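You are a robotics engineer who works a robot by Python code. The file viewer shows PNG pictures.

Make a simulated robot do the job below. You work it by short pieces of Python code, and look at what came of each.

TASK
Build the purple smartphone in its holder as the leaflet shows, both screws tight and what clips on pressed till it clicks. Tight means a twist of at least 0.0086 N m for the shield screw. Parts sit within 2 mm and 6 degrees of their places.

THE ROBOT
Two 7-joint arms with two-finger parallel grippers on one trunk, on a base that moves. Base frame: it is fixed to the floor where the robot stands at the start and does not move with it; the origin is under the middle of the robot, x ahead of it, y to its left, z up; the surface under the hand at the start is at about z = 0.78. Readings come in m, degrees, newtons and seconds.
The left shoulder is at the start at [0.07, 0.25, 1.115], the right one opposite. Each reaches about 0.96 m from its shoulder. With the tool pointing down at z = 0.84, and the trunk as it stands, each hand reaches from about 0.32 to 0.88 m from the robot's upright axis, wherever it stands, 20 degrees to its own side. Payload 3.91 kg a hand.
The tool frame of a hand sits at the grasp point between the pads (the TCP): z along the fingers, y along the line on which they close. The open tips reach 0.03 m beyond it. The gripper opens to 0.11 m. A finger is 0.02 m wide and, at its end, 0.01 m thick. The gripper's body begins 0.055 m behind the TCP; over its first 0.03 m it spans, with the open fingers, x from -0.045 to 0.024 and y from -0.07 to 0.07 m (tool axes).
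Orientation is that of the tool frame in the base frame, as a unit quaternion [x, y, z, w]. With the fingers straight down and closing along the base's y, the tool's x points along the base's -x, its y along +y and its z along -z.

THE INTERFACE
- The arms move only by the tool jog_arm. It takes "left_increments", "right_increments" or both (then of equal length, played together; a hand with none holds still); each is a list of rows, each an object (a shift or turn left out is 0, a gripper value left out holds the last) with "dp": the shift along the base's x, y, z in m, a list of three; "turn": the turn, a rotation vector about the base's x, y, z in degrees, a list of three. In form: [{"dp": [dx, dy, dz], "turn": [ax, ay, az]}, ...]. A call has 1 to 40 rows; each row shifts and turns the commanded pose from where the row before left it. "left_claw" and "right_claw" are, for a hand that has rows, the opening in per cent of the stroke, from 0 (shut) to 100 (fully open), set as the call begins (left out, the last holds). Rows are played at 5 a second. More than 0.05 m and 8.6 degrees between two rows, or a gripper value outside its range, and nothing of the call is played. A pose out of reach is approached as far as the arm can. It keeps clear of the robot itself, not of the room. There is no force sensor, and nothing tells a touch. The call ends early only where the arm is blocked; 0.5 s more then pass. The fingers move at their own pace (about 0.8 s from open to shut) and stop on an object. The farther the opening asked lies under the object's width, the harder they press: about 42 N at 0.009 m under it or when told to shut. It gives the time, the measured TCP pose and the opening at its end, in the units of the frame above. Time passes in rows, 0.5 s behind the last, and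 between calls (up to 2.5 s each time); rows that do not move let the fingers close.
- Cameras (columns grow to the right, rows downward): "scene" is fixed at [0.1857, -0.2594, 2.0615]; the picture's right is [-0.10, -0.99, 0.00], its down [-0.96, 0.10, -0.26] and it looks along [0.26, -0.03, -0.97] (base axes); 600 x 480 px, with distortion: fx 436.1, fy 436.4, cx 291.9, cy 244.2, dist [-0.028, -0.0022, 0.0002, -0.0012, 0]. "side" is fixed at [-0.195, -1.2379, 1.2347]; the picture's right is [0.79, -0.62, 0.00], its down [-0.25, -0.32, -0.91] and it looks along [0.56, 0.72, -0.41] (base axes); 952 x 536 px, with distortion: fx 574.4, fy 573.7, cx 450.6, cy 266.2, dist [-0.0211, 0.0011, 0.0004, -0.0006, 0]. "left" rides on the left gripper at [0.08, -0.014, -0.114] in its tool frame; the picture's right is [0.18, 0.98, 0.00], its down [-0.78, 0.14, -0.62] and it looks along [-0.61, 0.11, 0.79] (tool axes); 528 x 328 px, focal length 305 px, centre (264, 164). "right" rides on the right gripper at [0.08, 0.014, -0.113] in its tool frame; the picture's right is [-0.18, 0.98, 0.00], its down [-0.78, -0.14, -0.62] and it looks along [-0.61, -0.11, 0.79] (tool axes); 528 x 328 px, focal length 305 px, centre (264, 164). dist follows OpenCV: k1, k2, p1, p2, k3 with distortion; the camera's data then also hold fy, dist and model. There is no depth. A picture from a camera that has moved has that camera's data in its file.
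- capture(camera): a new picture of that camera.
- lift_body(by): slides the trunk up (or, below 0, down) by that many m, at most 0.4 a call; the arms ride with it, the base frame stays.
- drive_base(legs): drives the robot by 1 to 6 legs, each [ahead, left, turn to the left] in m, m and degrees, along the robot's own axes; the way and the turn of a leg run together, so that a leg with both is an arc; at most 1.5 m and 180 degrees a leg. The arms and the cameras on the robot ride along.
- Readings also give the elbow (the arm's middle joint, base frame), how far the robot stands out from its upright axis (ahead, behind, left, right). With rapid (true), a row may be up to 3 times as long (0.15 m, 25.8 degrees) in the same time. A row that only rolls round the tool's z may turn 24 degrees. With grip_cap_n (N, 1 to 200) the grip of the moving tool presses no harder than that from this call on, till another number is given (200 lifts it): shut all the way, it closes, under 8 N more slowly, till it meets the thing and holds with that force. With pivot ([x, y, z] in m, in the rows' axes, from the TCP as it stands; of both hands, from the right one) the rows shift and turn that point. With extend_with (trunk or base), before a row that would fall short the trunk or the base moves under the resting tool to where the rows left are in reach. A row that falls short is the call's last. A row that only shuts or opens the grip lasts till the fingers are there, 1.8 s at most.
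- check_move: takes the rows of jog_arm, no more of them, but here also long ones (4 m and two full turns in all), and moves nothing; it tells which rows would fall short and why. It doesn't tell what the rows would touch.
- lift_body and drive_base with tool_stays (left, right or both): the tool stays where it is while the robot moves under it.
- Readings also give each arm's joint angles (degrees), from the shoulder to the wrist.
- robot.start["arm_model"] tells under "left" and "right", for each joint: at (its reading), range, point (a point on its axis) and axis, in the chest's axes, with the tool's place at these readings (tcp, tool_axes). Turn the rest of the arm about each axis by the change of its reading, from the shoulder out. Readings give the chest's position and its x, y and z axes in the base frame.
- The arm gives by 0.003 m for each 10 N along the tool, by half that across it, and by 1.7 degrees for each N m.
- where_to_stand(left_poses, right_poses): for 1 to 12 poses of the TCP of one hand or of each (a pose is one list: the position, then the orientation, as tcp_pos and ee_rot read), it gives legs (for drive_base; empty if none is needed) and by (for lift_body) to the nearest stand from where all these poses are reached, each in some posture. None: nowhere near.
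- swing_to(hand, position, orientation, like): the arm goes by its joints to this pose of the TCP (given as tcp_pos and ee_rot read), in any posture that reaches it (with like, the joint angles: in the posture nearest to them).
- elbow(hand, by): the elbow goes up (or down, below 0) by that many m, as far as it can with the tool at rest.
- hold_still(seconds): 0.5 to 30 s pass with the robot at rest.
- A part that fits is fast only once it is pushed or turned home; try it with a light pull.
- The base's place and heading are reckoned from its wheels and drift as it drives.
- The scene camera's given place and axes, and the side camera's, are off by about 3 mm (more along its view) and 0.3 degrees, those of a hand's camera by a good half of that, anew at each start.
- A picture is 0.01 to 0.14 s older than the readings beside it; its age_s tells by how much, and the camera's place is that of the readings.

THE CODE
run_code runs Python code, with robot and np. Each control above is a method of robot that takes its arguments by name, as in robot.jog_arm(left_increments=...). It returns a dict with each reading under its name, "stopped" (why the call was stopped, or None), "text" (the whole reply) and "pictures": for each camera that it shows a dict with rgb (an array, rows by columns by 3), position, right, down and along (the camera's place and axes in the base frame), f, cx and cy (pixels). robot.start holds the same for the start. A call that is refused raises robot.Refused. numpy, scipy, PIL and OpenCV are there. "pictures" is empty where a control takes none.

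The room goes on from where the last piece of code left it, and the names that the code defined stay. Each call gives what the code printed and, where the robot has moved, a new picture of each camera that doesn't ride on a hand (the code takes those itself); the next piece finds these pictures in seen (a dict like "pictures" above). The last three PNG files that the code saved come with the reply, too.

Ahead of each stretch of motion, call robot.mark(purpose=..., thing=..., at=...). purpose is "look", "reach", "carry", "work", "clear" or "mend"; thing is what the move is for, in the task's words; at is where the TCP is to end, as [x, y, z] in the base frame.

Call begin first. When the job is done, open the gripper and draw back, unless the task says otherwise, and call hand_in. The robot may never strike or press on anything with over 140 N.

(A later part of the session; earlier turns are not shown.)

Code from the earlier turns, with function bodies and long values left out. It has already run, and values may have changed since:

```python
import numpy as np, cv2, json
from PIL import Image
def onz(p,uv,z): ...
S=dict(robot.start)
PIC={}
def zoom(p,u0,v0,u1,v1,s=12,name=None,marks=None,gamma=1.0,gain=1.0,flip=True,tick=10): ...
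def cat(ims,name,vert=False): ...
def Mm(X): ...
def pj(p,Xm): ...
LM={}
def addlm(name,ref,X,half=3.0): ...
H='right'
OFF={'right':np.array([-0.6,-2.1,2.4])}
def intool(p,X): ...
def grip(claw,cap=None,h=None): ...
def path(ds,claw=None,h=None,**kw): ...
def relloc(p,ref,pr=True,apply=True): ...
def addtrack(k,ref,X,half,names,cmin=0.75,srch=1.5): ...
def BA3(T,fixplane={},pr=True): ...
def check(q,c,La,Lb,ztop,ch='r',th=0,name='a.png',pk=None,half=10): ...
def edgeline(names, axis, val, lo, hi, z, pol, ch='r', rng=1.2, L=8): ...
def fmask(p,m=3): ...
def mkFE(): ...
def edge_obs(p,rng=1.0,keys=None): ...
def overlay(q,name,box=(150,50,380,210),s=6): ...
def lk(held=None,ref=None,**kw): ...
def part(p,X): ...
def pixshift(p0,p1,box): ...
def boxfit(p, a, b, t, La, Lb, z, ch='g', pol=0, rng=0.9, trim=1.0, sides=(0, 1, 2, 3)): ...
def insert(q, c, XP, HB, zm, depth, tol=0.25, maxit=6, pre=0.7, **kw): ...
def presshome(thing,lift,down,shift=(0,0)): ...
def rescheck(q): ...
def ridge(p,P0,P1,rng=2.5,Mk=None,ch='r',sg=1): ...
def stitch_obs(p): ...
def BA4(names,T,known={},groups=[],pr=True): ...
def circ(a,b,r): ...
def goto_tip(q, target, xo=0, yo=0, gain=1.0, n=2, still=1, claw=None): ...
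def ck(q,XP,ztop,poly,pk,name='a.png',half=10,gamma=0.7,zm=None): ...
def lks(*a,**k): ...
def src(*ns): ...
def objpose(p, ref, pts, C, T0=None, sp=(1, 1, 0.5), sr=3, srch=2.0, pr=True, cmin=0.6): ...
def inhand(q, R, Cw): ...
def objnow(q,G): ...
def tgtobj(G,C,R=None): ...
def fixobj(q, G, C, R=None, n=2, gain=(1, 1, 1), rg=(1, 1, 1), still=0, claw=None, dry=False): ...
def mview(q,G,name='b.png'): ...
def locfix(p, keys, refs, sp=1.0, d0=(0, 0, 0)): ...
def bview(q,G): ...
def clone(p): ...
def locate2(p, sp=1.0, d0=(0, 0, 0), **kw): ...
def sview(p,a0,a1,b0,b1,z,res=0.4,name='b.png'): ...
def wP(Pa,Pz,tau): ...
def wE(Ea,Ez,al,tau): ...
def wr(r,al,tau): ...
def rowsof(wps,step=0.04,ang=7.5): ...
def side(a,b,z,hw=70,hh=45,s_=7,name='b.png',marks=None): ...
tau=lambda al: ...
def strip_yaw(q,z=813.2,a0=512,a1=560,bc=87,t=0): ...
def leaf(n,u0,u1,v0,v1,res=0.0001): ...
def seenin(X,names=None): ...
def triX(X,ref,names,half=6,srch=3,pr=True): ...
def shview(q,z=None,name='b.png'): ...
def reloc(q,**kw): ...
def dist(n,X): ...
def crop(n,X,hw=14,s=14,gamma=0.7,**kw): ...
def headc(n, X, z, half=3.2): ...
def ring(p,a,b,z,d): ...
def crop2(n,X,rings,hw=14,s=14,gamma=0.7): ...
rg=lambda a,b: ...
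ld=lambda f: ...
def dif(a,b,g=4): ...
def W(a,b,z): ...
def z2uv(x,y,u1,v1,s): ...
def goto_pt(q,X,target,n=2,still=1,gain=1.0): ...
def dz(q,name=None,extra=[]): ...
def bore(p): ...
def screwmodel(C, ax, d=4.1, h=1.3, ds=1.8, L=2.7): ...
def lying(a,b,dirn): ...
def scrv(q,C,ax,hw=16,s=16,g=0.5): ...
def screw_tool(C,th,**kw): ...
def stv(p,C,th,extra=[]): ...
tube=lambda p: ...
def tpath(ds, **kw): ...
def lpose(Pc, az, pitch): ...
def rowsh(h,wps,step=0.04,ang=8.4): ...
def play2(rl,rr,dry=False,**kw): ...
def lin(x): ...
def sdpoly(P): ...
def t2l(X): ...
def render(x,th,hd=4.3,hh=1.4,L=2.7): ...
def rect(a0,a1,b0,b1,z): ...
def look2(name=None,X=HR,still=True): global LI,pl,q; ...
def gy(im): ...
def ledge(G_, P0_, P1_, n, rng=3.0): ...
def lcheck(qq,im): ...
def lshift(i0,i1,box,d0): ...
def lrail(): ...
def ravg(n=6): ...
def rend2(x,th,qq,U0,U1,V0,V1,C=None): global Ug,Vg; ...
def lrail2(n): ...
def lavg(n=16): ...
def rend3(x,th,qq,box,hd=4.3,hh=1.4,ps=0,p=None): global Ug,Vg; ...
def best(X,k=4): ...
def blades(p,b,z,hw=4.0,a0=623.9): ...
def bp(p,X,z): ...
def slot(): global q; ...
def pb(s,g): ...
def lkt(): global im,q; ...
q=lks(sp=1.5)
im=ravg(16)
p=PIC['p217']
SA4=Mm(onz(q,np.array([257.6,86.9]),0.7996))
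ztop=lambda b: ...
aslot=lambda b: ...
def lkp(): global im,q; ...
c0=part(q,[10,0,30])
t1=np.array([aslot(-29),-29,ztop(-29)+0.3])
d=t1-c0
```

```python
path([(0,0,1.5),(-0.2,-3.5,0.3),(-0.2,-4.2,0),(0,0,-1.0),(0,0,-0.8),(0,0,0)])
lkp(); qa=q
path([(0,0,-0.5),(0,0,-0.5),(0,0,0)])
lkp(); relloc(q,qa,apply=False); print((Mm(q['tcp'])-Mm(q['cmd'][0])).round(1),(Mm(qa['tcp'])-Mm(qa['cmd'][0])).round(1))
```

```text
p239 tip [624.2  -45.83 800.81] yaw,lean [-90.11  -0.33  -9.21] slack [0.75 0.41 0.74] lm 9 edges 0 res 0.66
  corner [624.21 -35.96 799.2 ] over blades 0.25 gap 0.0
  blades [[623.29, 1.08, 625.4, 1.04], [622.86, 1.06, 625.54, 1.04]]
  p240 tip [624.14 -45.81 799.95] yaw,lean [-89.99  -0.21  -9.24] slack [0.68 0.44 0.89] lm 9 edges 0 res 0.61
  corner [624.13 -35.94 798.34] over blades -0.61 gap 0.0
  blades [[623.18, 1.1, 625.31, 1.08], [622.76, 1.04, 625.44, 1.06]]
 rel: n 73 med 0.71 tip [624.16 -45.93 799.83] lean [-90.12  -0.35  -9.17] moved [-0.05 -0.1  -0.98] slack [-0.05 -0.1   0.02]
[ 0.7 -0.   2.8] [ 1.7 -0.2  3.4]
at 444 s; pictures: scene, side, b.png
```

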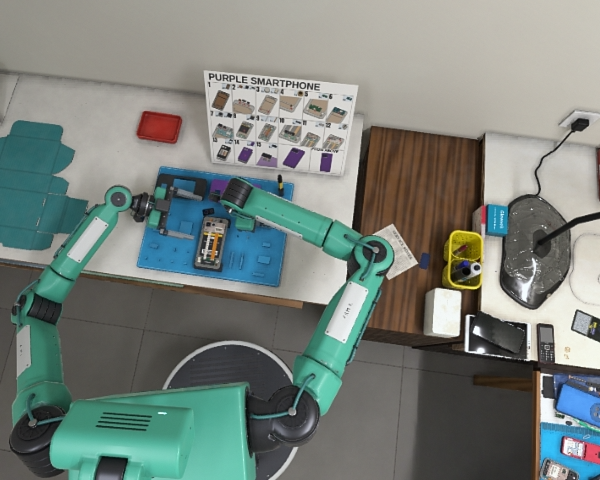

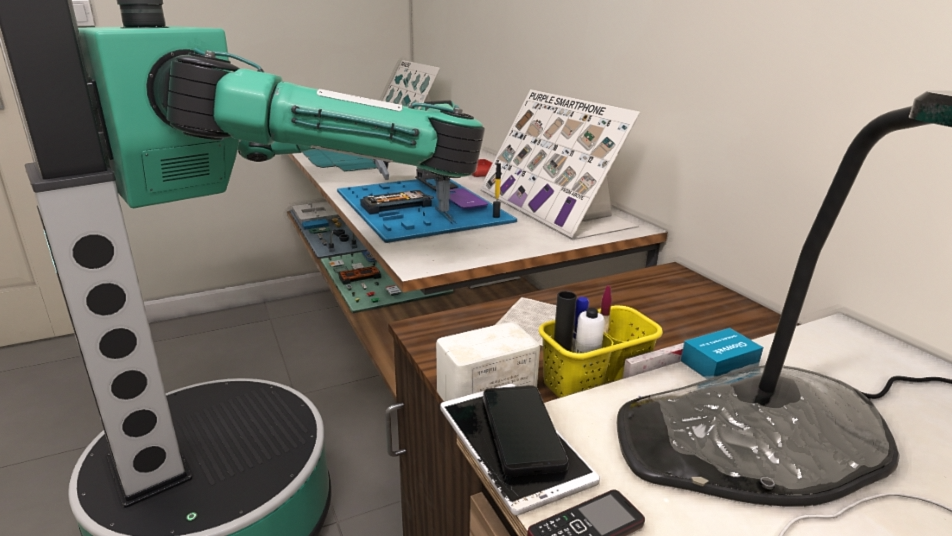

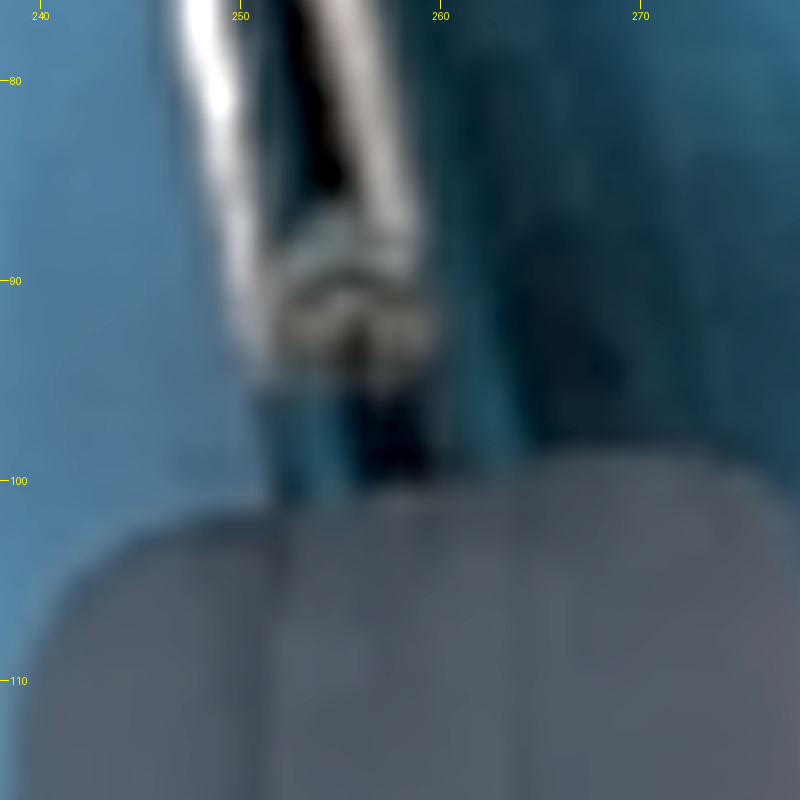

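```python
qa=q
path([(0,0,-0.5),(0,0,-0.5),(0,0,0)])
lkp(); relloc(q,qa,apply=False); print((Mm(q['tcp'])-Mm(q['cmd'][0])).round(1))
```

```text
p241 tip [623.63 -46.45 798.65] yaw,lean [-90.22  -0.46  -9.37] slack [ 0.18 -0.2   0.58] lm 9 edges 0 res 0.85
  corner [623.66 -36.58 797.01] over blades -1.94 gap 0.0
  blades [[622.95, 1.16, 625.04, 1.08], [622.51, 1.1, 625.16, 1.06]]
 rel: n 66 med 0.59 tip [624.15 -45.84 799.45] lean [-90.    -0.21  -9.24] moved [ 0.01 -0.03 -0.5 ] slack [ 0.01 -0.03  0.5 ]
[ 0.7 -0.   3.3]
at 445 s; pictures: scene, side, b.png
```

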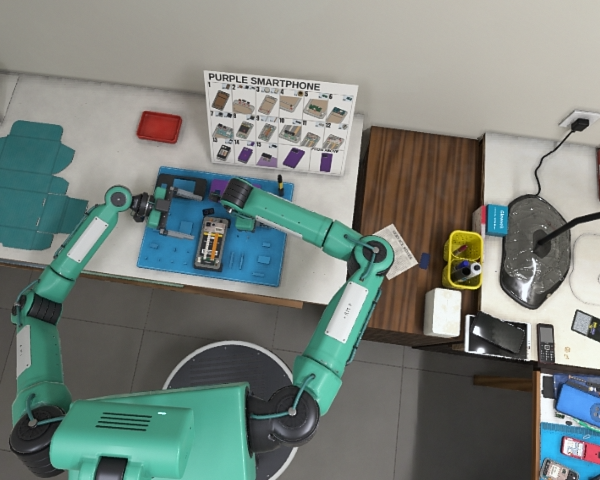

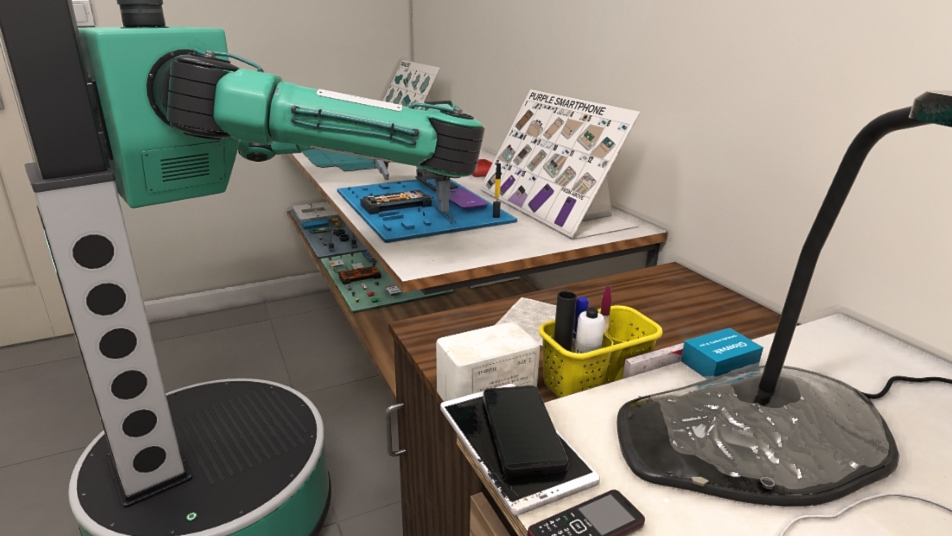

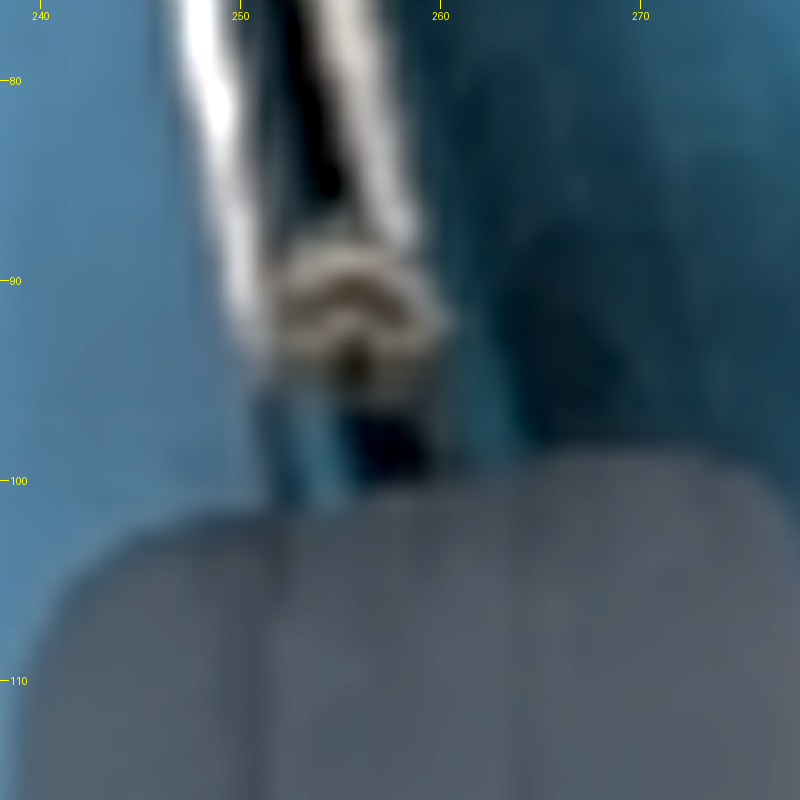

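```python
relloc(q,qa,pr=False); qb=q
path([(0,0,-0.35),(0,0,-0.35),(0,0,0)])
q=lks(); relloc(q,qb); relloc(q,qa); print(part(q,[10,0,30]).round(2),(Mm(q['tcp'])-Mm(q['cmd'][0])).round(1))
im=ravg(12); zoom(im,238,76,278,116,s=20,flip=False,gamma=0.8,gain=1.2,name='b.png')
```

```text
p242 tip [624.08 -45.97 799.26] yaw,lean [-90.06  -0.23  -9.15] slack [0.62 0.27 1.89] lm 9 edges 0 res 0.47
 rel: n 75 med 0.26 tip [624.14 -45.83 799.41] lean [-90.    -0.2   -9.23] moved [-0.    0.   -0.04] slack [-0.    0.    0.66]
 rel: n 66 med 0.64 tip [624.15 -45.84 799.41] lean [-90.    -0.2   -9.23] moved [ 0.01 -0.03 -0.54] slack [ 0.01 -0.03  1.16]
[624.14 -35.97 797.8 ] [ 0.7 -0.   4. ]
at 447 s; pictures: scene, side, b.png
```

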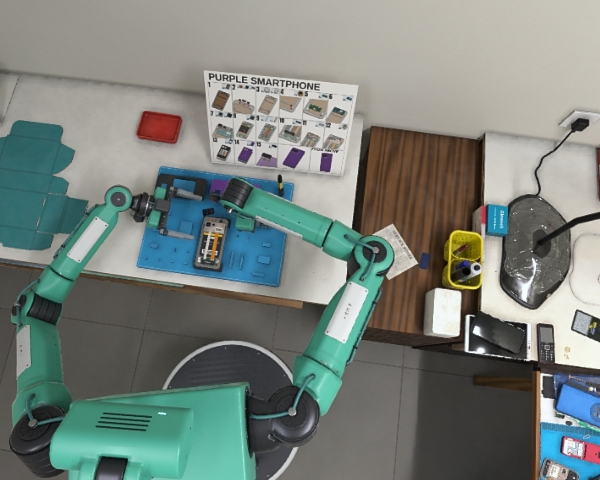

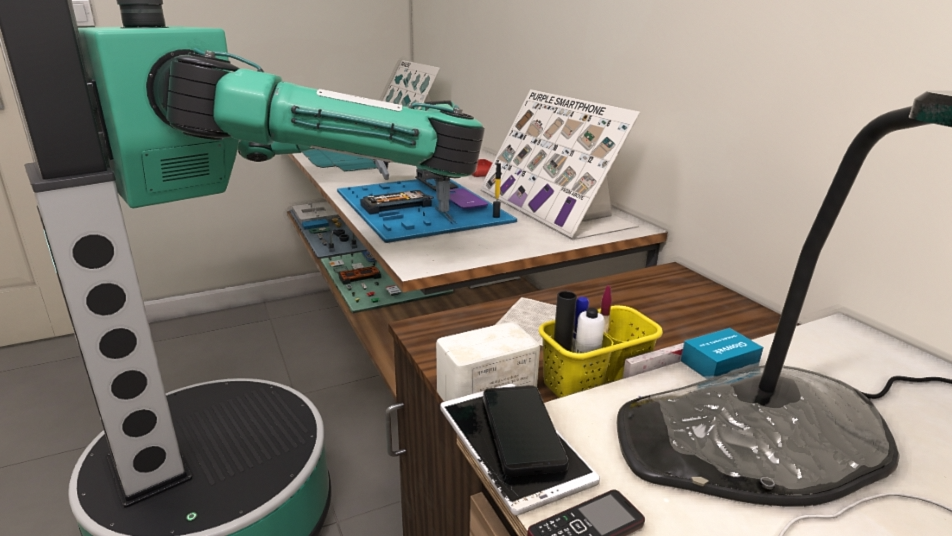

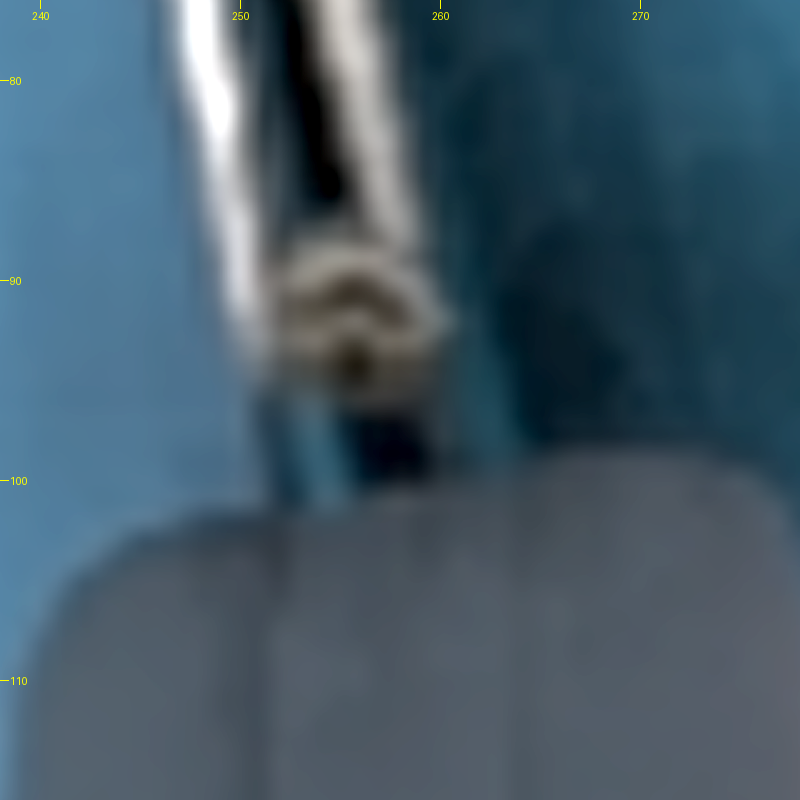

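```python
ztop=lambda b:797.8-0.066*np.clip(b+35.5,0,None)
qr=q
for b in (-10,-15,-20,-25): o=blades(q,b,ztop(b),1.5,a0=623.7); print(b,o.round(2),round(o[2]-o[0],2),round((o[2]+o[0])/2,2))
print('head',Mm(onz(q,np.array([255.4,92.3]),0.7983)))
path([(0,0,0.8),(-0.1,0.5,0.65)]+[(0,2.0,-0.13)]*5+[(0,0,0)])
def lkp(ref=None):
    global q,im
    q=lks(sp=1.0,sr=(0.5,0.5,0.3)); relloc(q,ref or qr); c=part(q,[10,0,30]); print('  corner',c.round(2),'over blades',round(c[2]-ztop(c[1]),2),'gap',S['right_finger_gap'],(Mm(q['tcp'])-Mm(q['cmd'][0])).round(1))
    im=ravg(12); zoom(im,238,76,278,116,s=20,flip=False,gamma=0.8,gain=1.2,name='b.png')
    print('  blades',[blades(q,b,ztop(b),1.5,a0=623.7).round(2).tolist() for b in (-5,-11)])
lkp()
```

```text
-10 [622.75   1.16 625.25   1.1 ] 2.5 624.0
-15 [622.5    1.1  625.37   1.1 ] 2.87 623.93
-20 [622.24   1.12 625.48   1.16] 3.25 623.86
-25 [621.96   1.14 625.6    1.24] 3.64 623.78
head [623.8775 -30.2222 798.3   ]
  p243 tip [623.54 -35.99 799.17] yaw,lean [-90.1   -0.34  -9.12] slack [ 0.18 -0.24  1.  ] lm 10 edges 1 res 0.92
 rel: n 74 med 3.0 tip [623.5  -35.78 799.29] lean [-89.96  -0.21  -9.2 ] moved [-0.65 10.06 -0.12] slack [-0.55 -0.44 -0.92]
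  corner [623.49 -25.91 797.68] over blades 0.51 gap 0.0 [-0.5 -0.6  3.8]
  blades [[623.01, 1.16, 625.12, 1.08], [622.68, 1.16, 625.25, 1.14]]
at 449 s; pictures: scene, side, b.png
```

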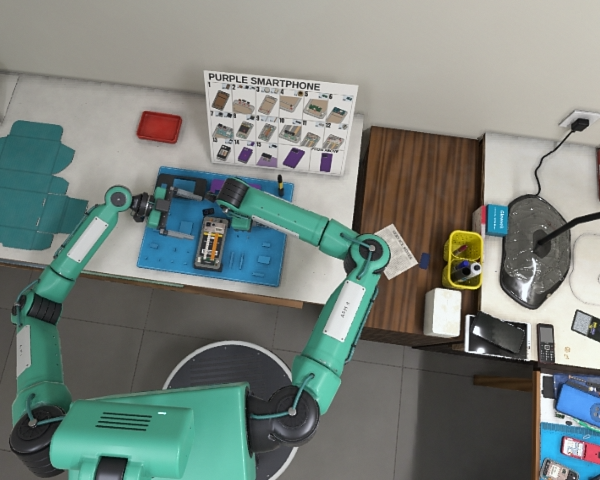

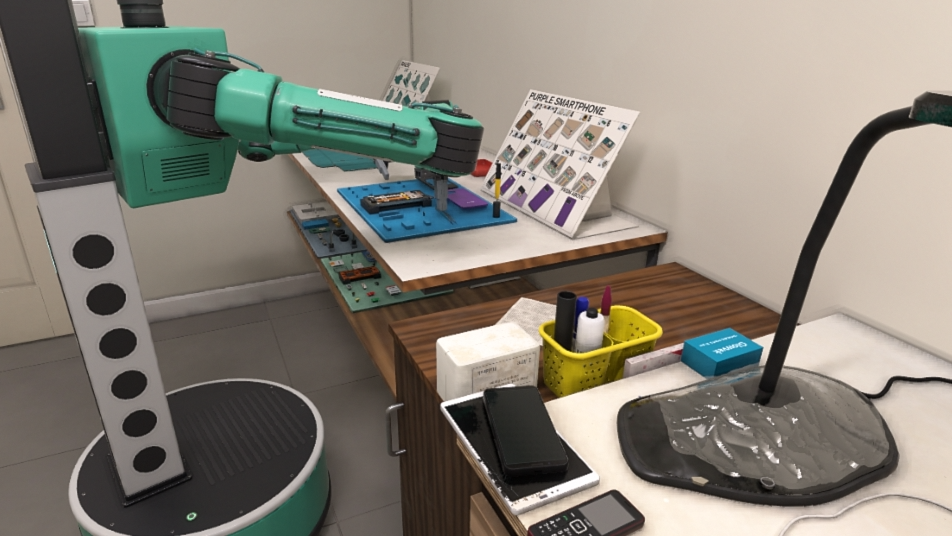

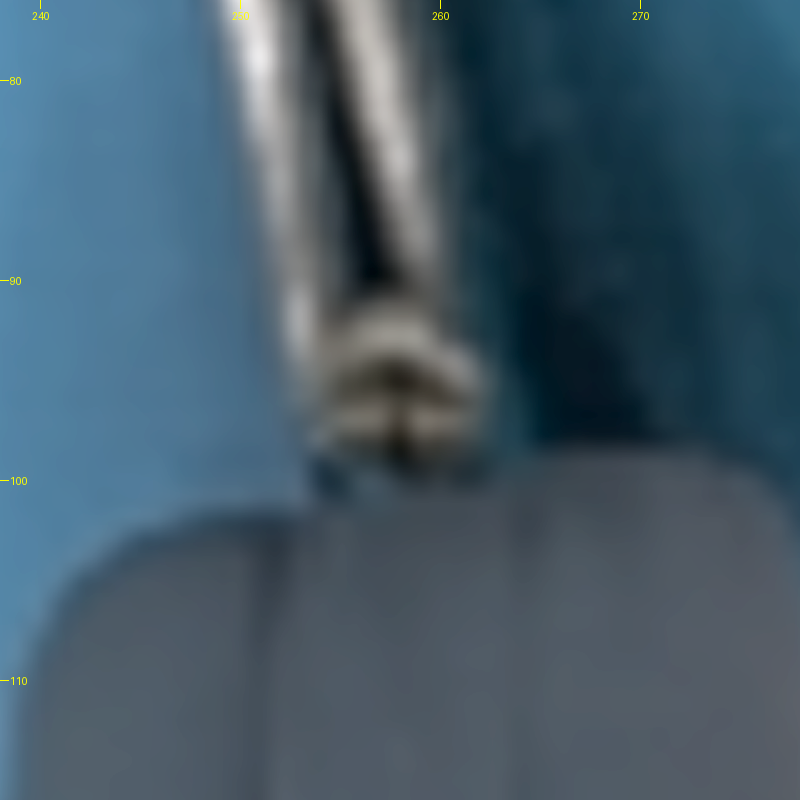

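```python
print('head',Mm(onz(q,np.array([258.0,95.8]),(ztop(-23)+0.8)/1000)))
qp=q
path([(0.1,1.8,-0.22)]+[(0.05,1.8,-0.13)]*2+[(0,0,0)])
lkp(qp)
```

```text
head [624.045  -22.7181 797.775 ]
  p244 tip [623.98 -30.38 798.44] yaw,lean [-90.07  -0.26  -9.01] slack [ 0.42 -0.04  0.75] lm 10 edges 7 res 0.36
 rel: n 61 med 1.27 tip [623.99 -30.18 798.59] lean [-89.94  -0.23  -9.12] moved [ 0.5  5.6 -0.7] slack [ 0.3   0.2  -0.22]
  corner [623.98 -20.31 797.  ] over blades 0.2 gap 0.0 [0.2 0.2 3.2]
  blades [[623.03, 1.16, 625.14, 1.16], [622.69, 1.18, 625.26, 1.08]]
at 451 s; pictures: scene, side, b.png
```

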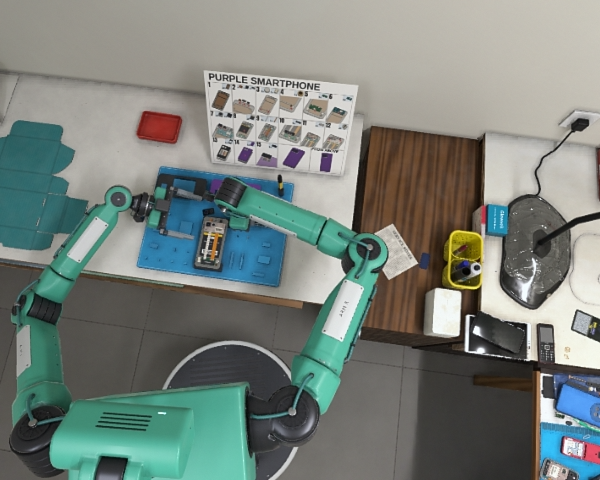

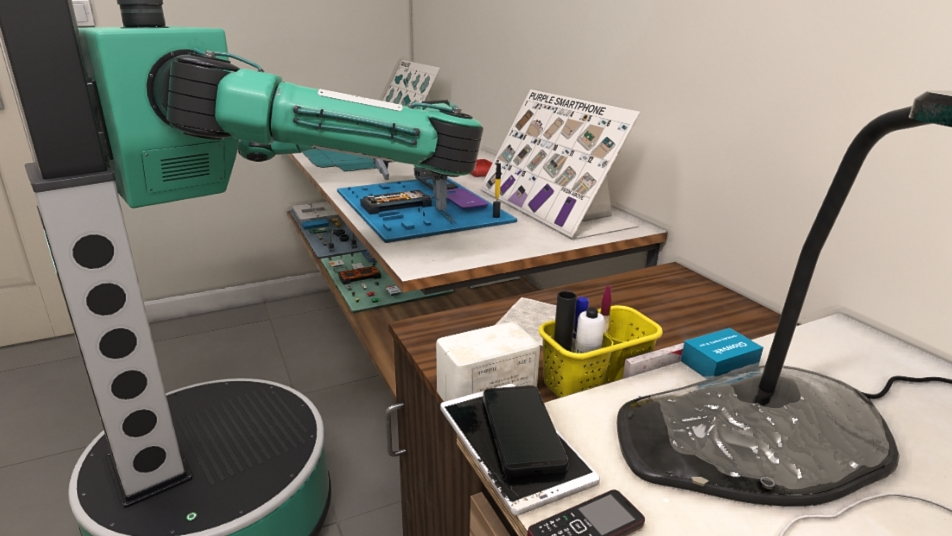

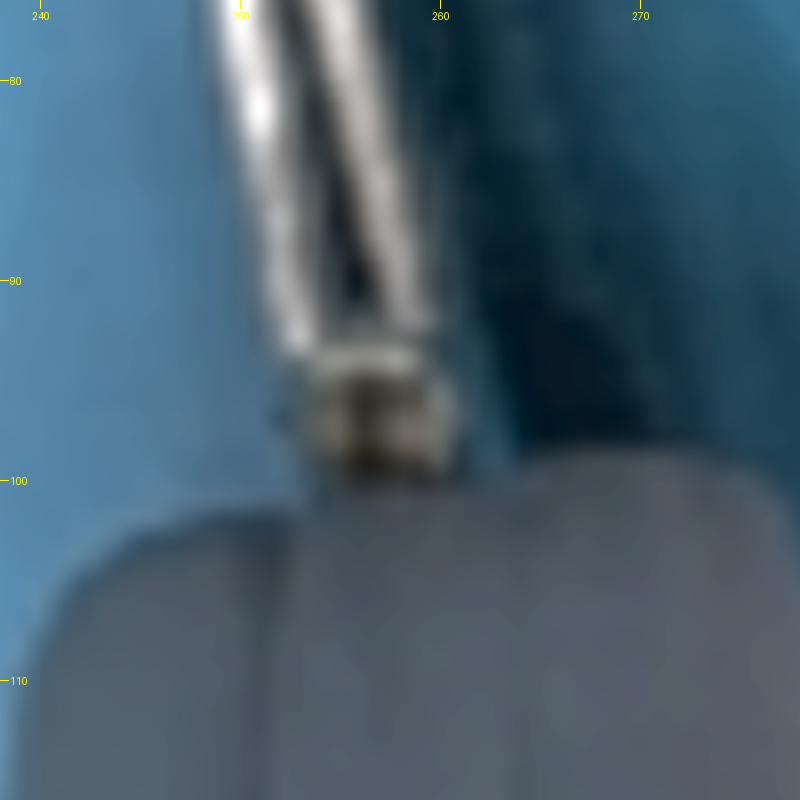

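```python
SA5=Mm(onz(q,np.array([256.9,96.6]),(ztop(-17.7)+0.8)/1000)); print(SA5,intool(q,SA5).round(2))
qp=q
d=np.array([SA5[0],SA5[1],ztop(SA5[1])-0.9])-part(q,[7.3,0,30]); print(d)
path([(0,-0.6,0.1),(0,0,0),(0,0,0),(d[0]/2,(d[1]+0.6)/2,0),(d[0]/2,(d[1]+0.6)/2,d[2]/2),(0,0,d[2]/2-0.1),(0,0,0)],claw=7.0,grip_cap_n=30)
def lkg(ref):
    global q,im
    q=lks(sp=1.0,sr=(0.5,0.5,0.3)); relloc(q,ref); c=part(q,[7.3,0,30]); print('  grip point',c.round(2),'over blades',round(c[2]-ztop(c[1]),2),'gap',S['right_finger_gap'],(Mm(q['tcp'])-Mm(q['cmd'][0])).round(1),'screw',intool(q,SA5).round(2))
    im=ravg(12); zoom(im,239,86,279,122,s=22,flip=False,gamma=0.8,gain=1.4,name='b.png',marks=[pj(q,SA5)])
    o=[blades(q,b,ztop(b),1.5,a0=623.7) for b in (-3,-9)]; print('  blades',np.round(o,2).tolist(),[intool(q,[(x[0]+x[2])/2,b,ztop(b)])[1].round(2) for x,b in zip(o,(-3,-9)) if len(x)==4])
lkg(qp)
```

```text
[623.9395 -17.2564 797.4252] [12.94 -0.04 29.09]
[-0.042   5.717  -1.7325]
  p245 tip [624.01 -25.17 796.46] yaw,lean [-90.05  -0.35  -9.08] slack [ 0.49 -0.54  0.51] lm 10 edges 13 res 0.29
 rel: n 64 med 1.28 tip [623.93 -24.94 796.46] lean [-89.93  -0.28  -8.98] moved [-0.06  5.24 -2.13] slack [-0.02 -0.48 -0.4 ]
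  grip point [623.92 -17.73 795.31] over blades -1.31 gap 0.008 [ 0.3 -0.5  3.1] screw [ 7.44  0.01 27.84]
  blades [[623.14, 1.26, 625.1, 1.24], [622.77, 1.22, 625.21, 1.12]] [np.float64(0.22), np.float64(0.08)]
at 453 s; pictures: scene, side, b.png
```

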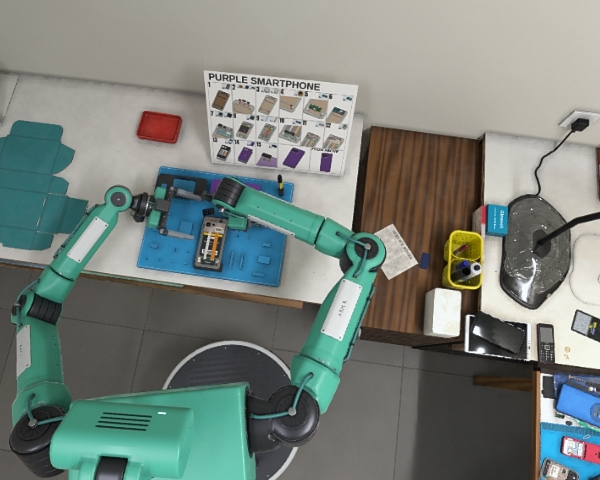

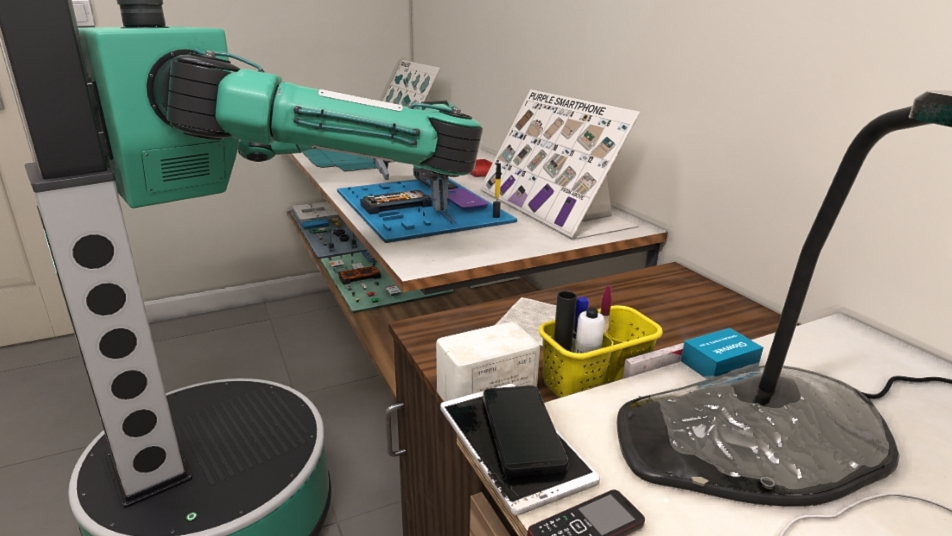

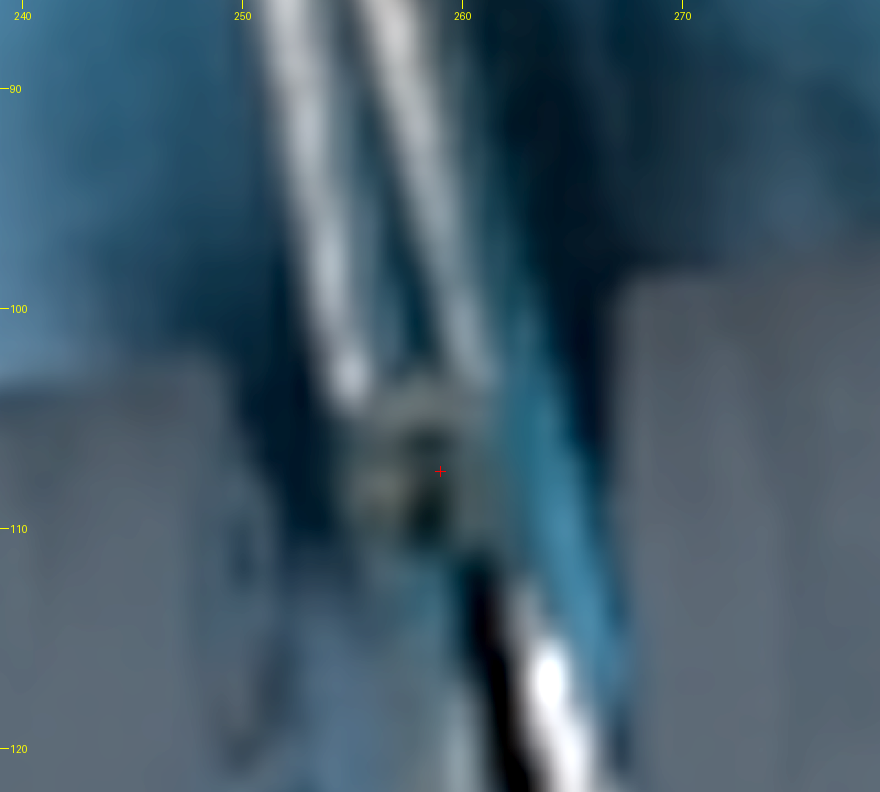

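```python
qp=q
grip(3.4,2)
lkg(qp)
```

```text
gap 0.0039 t 453.6
  p246 tip [623.93 -25.23 796.45] yaw,lean [-90.04  -0.42  -9.08] slack [ 0.41 -0.6   0.5 ] lm 10 edges 13 res 0.29
 rel: n 77 med 0.74 tip [623.87 -24.98 796.47] lean [-89.95  -0.38  -9.01] moved [-0.06 -0.04  0.02] slack [-0.06 -0.04  0.02]
  grip point [623.86 -17.77 795.33] over blades -1.31 gap 0.0039 [ 0.2 -0.5  3.1] screw [ 7.48  0.07 27.84]
  blades [[623.14, 1.2, 624.91, 1.24], [622.91, 1.06, 625.09, 1.12]] [np.float64(0.18), np.float64(0.15)]
at 454 s; pictures: scene, side, b.png
```

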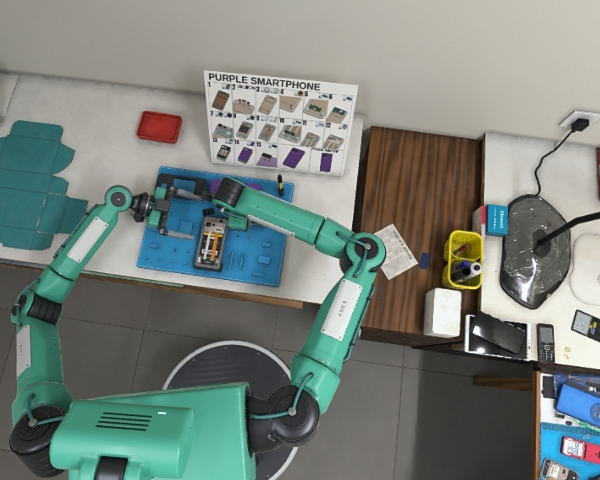

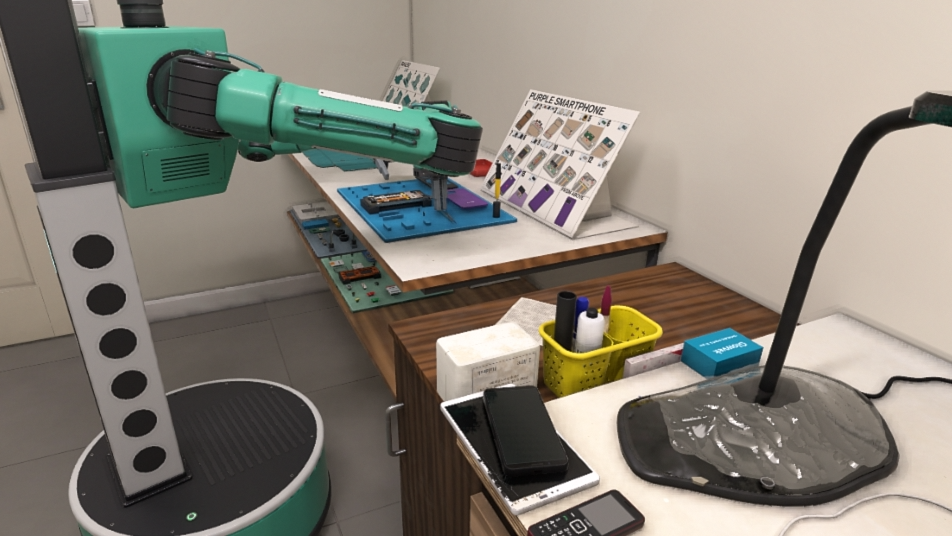

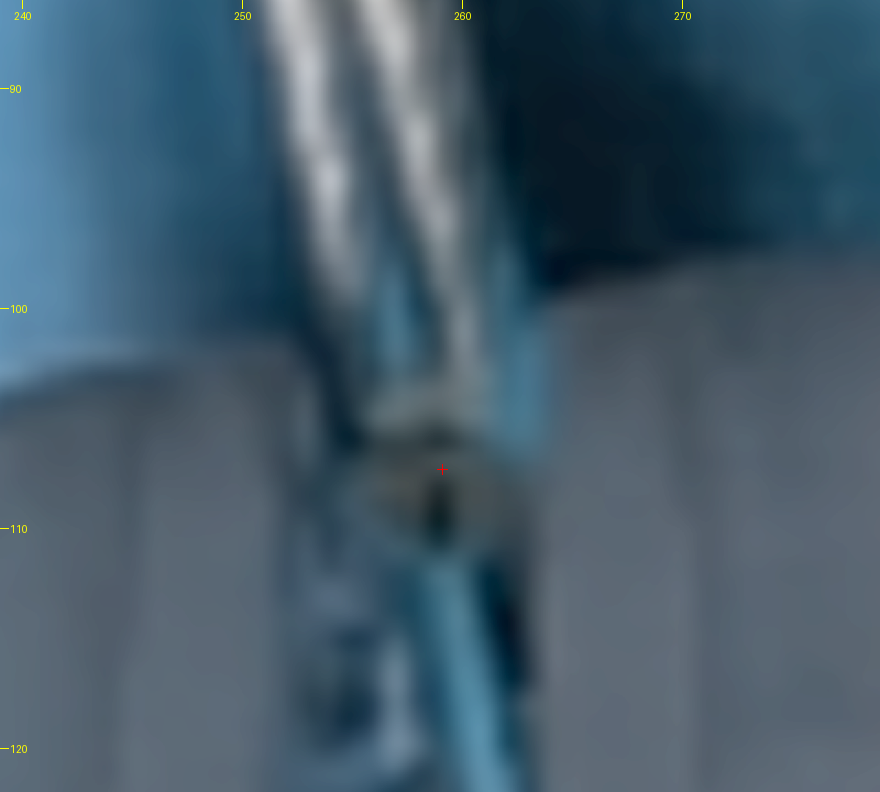

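```python
qg=q; img=im
path([(0,0,1.0),(0,0,1.0),(0,0,1.2),(0,0,0)])
lkg(qg)
cat([zoom(x,225,0,285,125,s=7,flip=False,gamma=0.8,gain=1.2) for x in (img,im)],'a.png')
```

```text
p247 tip [624.71 -24.99 799.72] yaw,lean [-90.05  -0.44  -9.07] slack [ 1.2  -0.36  0.57] lm 10 edges 13 res 0.38
 rel: n 64 med 1.03 tip [624.64 -24.77 799.71] lean [-89.95  -0.36  -9.18] moved [0.77 0.21 3.24] slack [0.77 0.21 0.04]
  grip point [624.62 -17.56 798.54] over blades 1.93 gap 0.0039 [ 0.9 -1.5  2.2] screw [ 7.78 -0.67 31.06]
  blades [[623.57, 1.22, 625.29, 1.24], [623.33, 1.06, 625.43, 1.12]] [np.float64(-0.16), np.float64(-0.22)]
at 456 s; pictures: scene, side, b.png, a.png
```

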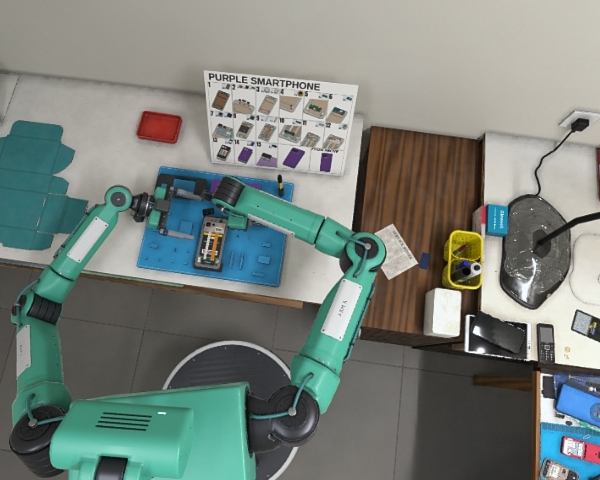

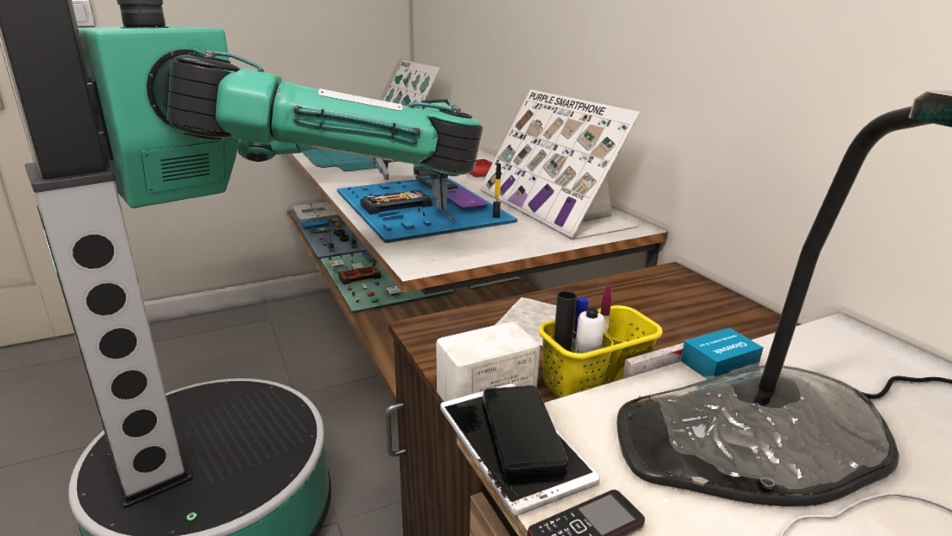

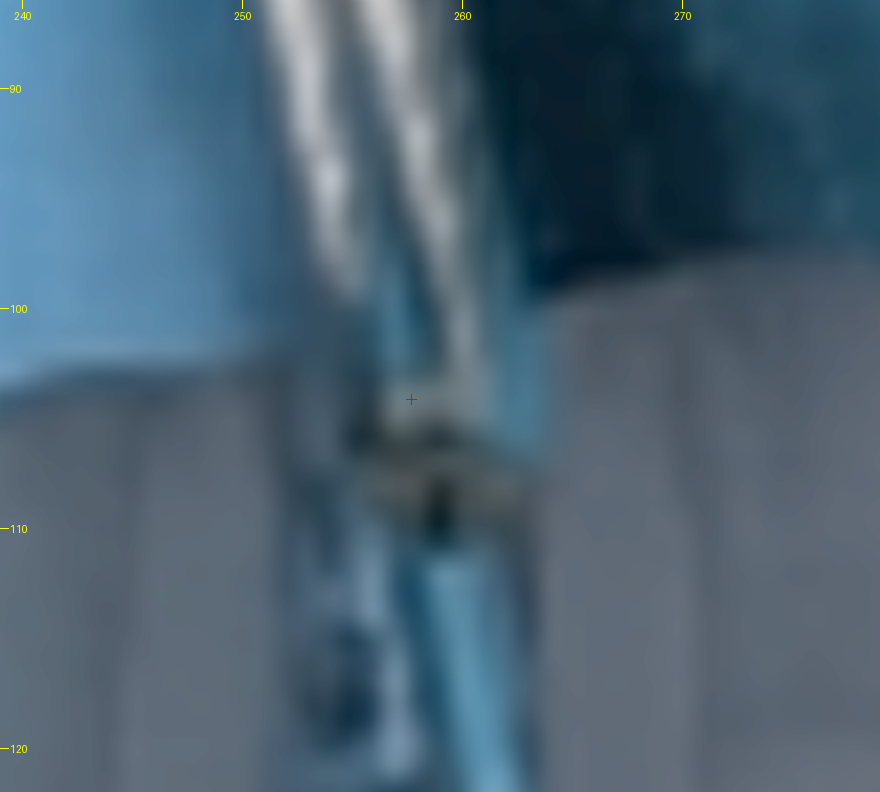

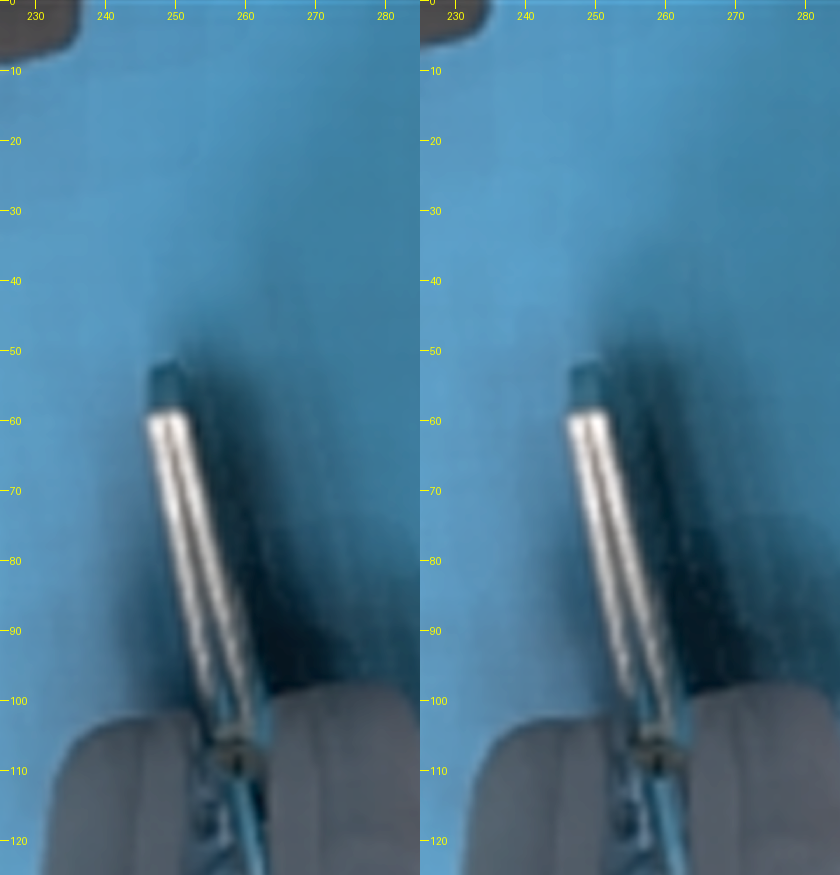

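```python
path([(-0.2,0,-1.2),(-0.2,0,-1.2),(0,0,-0.9),(0,0,0)])
lkg(qg)
grip(7.0,5)
path([(0,0,0.7),(0,0,0.6),(0,0,0)])
lkg(qg)
cat([zoom(x,225,0,285,125,s=7,flip=False,gamma=0.8,gain=1.2) for x in (img,im)],'a.png')
```

```text
p248 tip [623.56 -25.17 796.19] yaw,lean [-90.11  -0.53  -9.1 ] slack [ 0.44 -0.54  0.34] lm 10 edges 13 res 0.19
 rel: n 64 med 0.5 tip [623.55 -24.82 796.38] lean [-89.95  -0.37  -8.99] moved [-0.32  0.16 -0.09] slack [0.08 0.16 0.01]
  grip point [623.54 -17.61 795.23] over blades -1.39 gap 0.0039 [ 0.5 -0.   2.3] screw [ 7.31  0.39 27.78]
  blades [[622.84, 1.26, 624.61, 1.28], [622.6, 1.14, 624.77, 1.18]] [np.float64(0.2), np.float64(0.15)]
 gap 0.0085 t 457.5
  p249 tip [623.5  -25.12 797.36] yaw,lean [-90.07  -0.51  -9.09] slack [ 0.38 -0.5   0.21] lm 10 edges 13 res 0.22
 rel: n 62 med 0.39 tip [623.44 -24.86 797.4 ] lean [-89.94  -0.41  -9.02] moved [-0.43  0.13  0.93] slack [-0.03  0.13 -0.27]
  grip point [623.42 -17.65 796.25] over blades -0.37 gap 0.0085 [-1.2 -0.9  2.5] screw [ 7.5   0.51 28.78]
  blades [[622.62, 1.3, 624.59, 1.3], [622.32, 1.28, 624.8, 1.24]] [np.float64(0.2), np.float64(0.15)]
at 459 s; pictures: scene, side, b.png, a.png
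```

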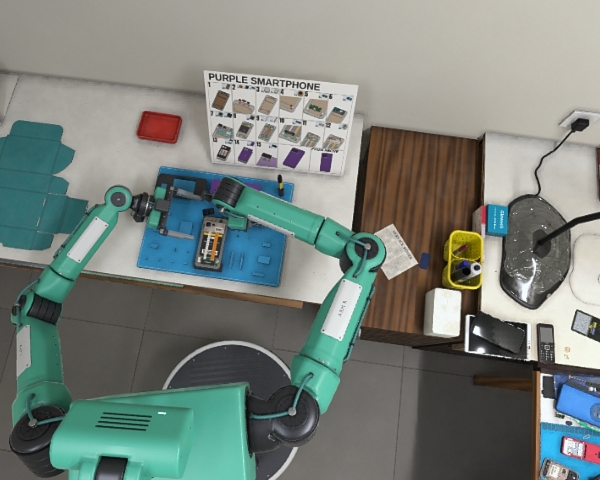

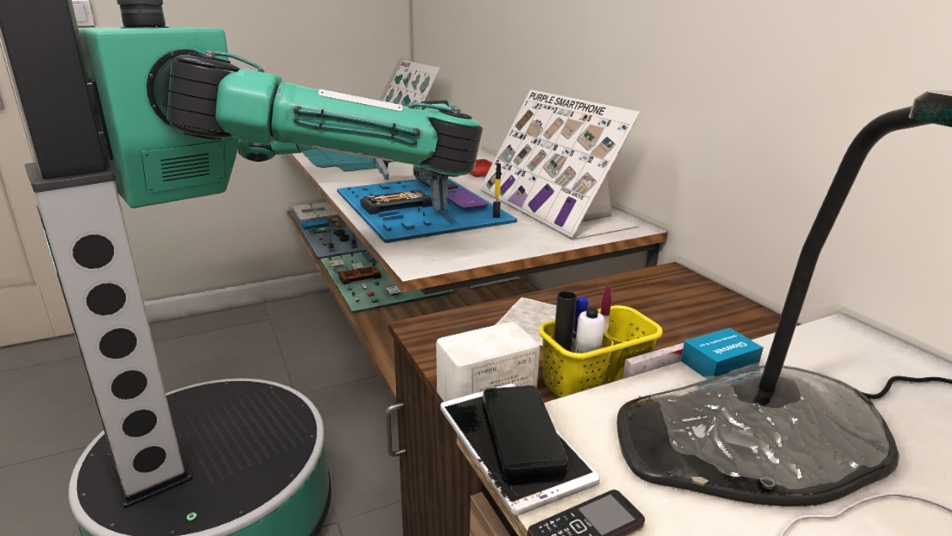

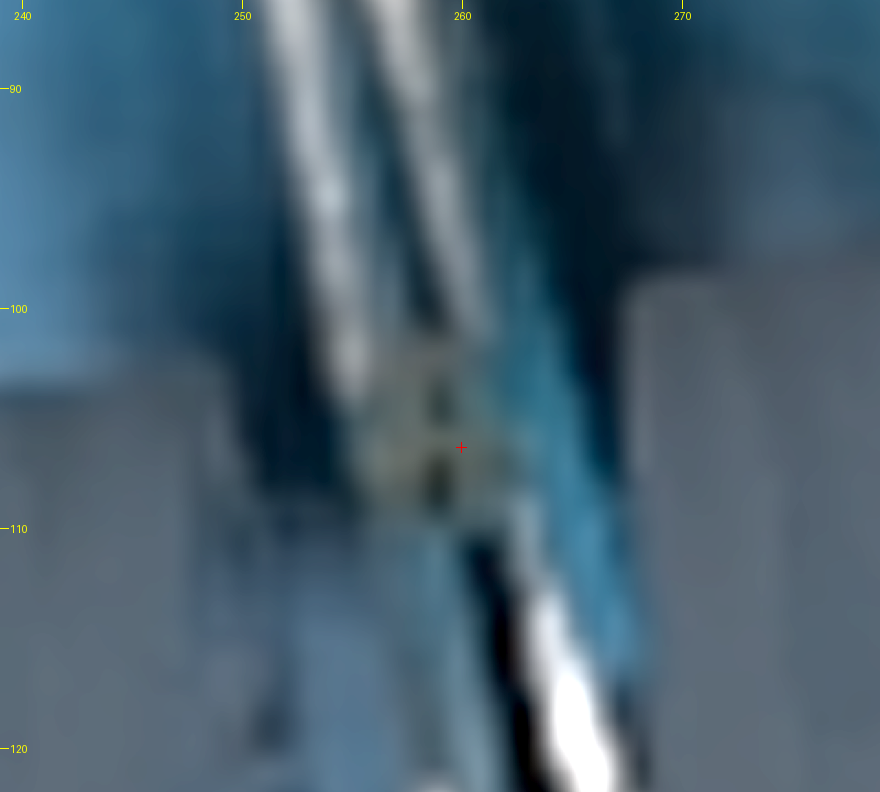

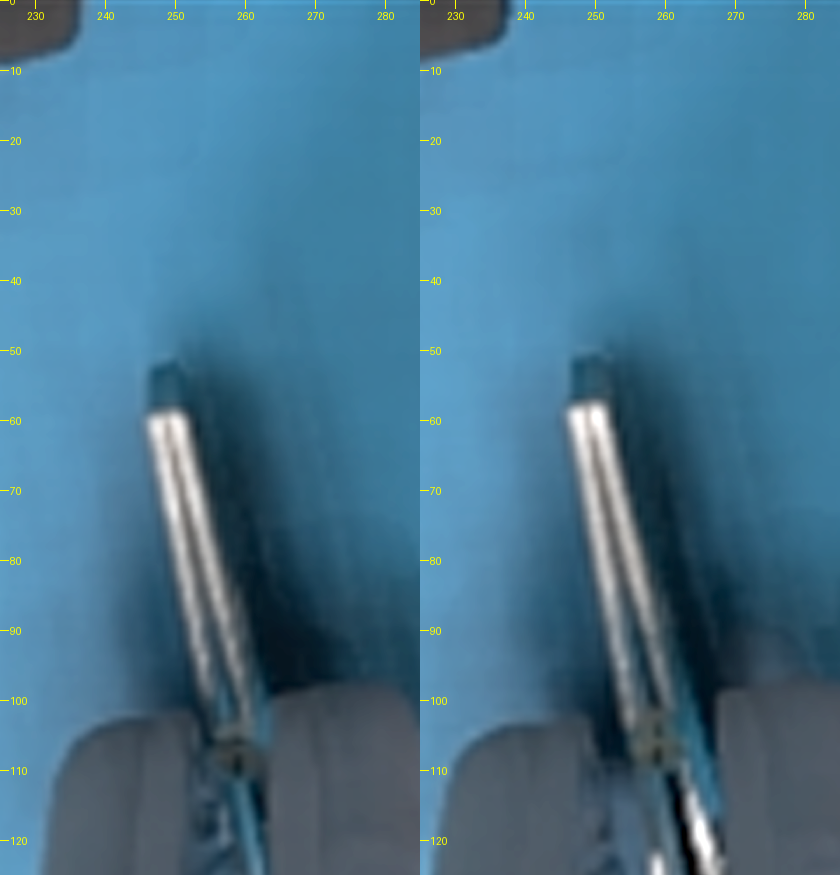

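```python
path([(0,0.4,0.3),(0,0,0)])
lkg(qg)
```

```text
p250 tip [624.25 -24.13 797.2 ] yaw,lean [-90.13  -0.63  -9.17] slack [ 1.13  0.1  -0.25] lm 10 edges 13 res 0.21
 rel: n 62 med 0.6 tip [624.3  -23.74 797.41] lean [-89.95  -0.43  -9.03] moved [0.43 1.25 0.94] slack [ 0.83  0.85 -0.56]
  grip point [624.28 -16.53 796.26] over blades -0.28 gap 0.0085 [1.3 1.2 2.4] screw [ 6.4  -0.35 28.97]
  blades [[622.64, 1.18, 624.62, 1.18], [622.39, 1.4, 624.81, 1.1]] [np.float64(-0.63), np.float64(-0.67)]
at 460 s; pictures: scene, side, b.png
```

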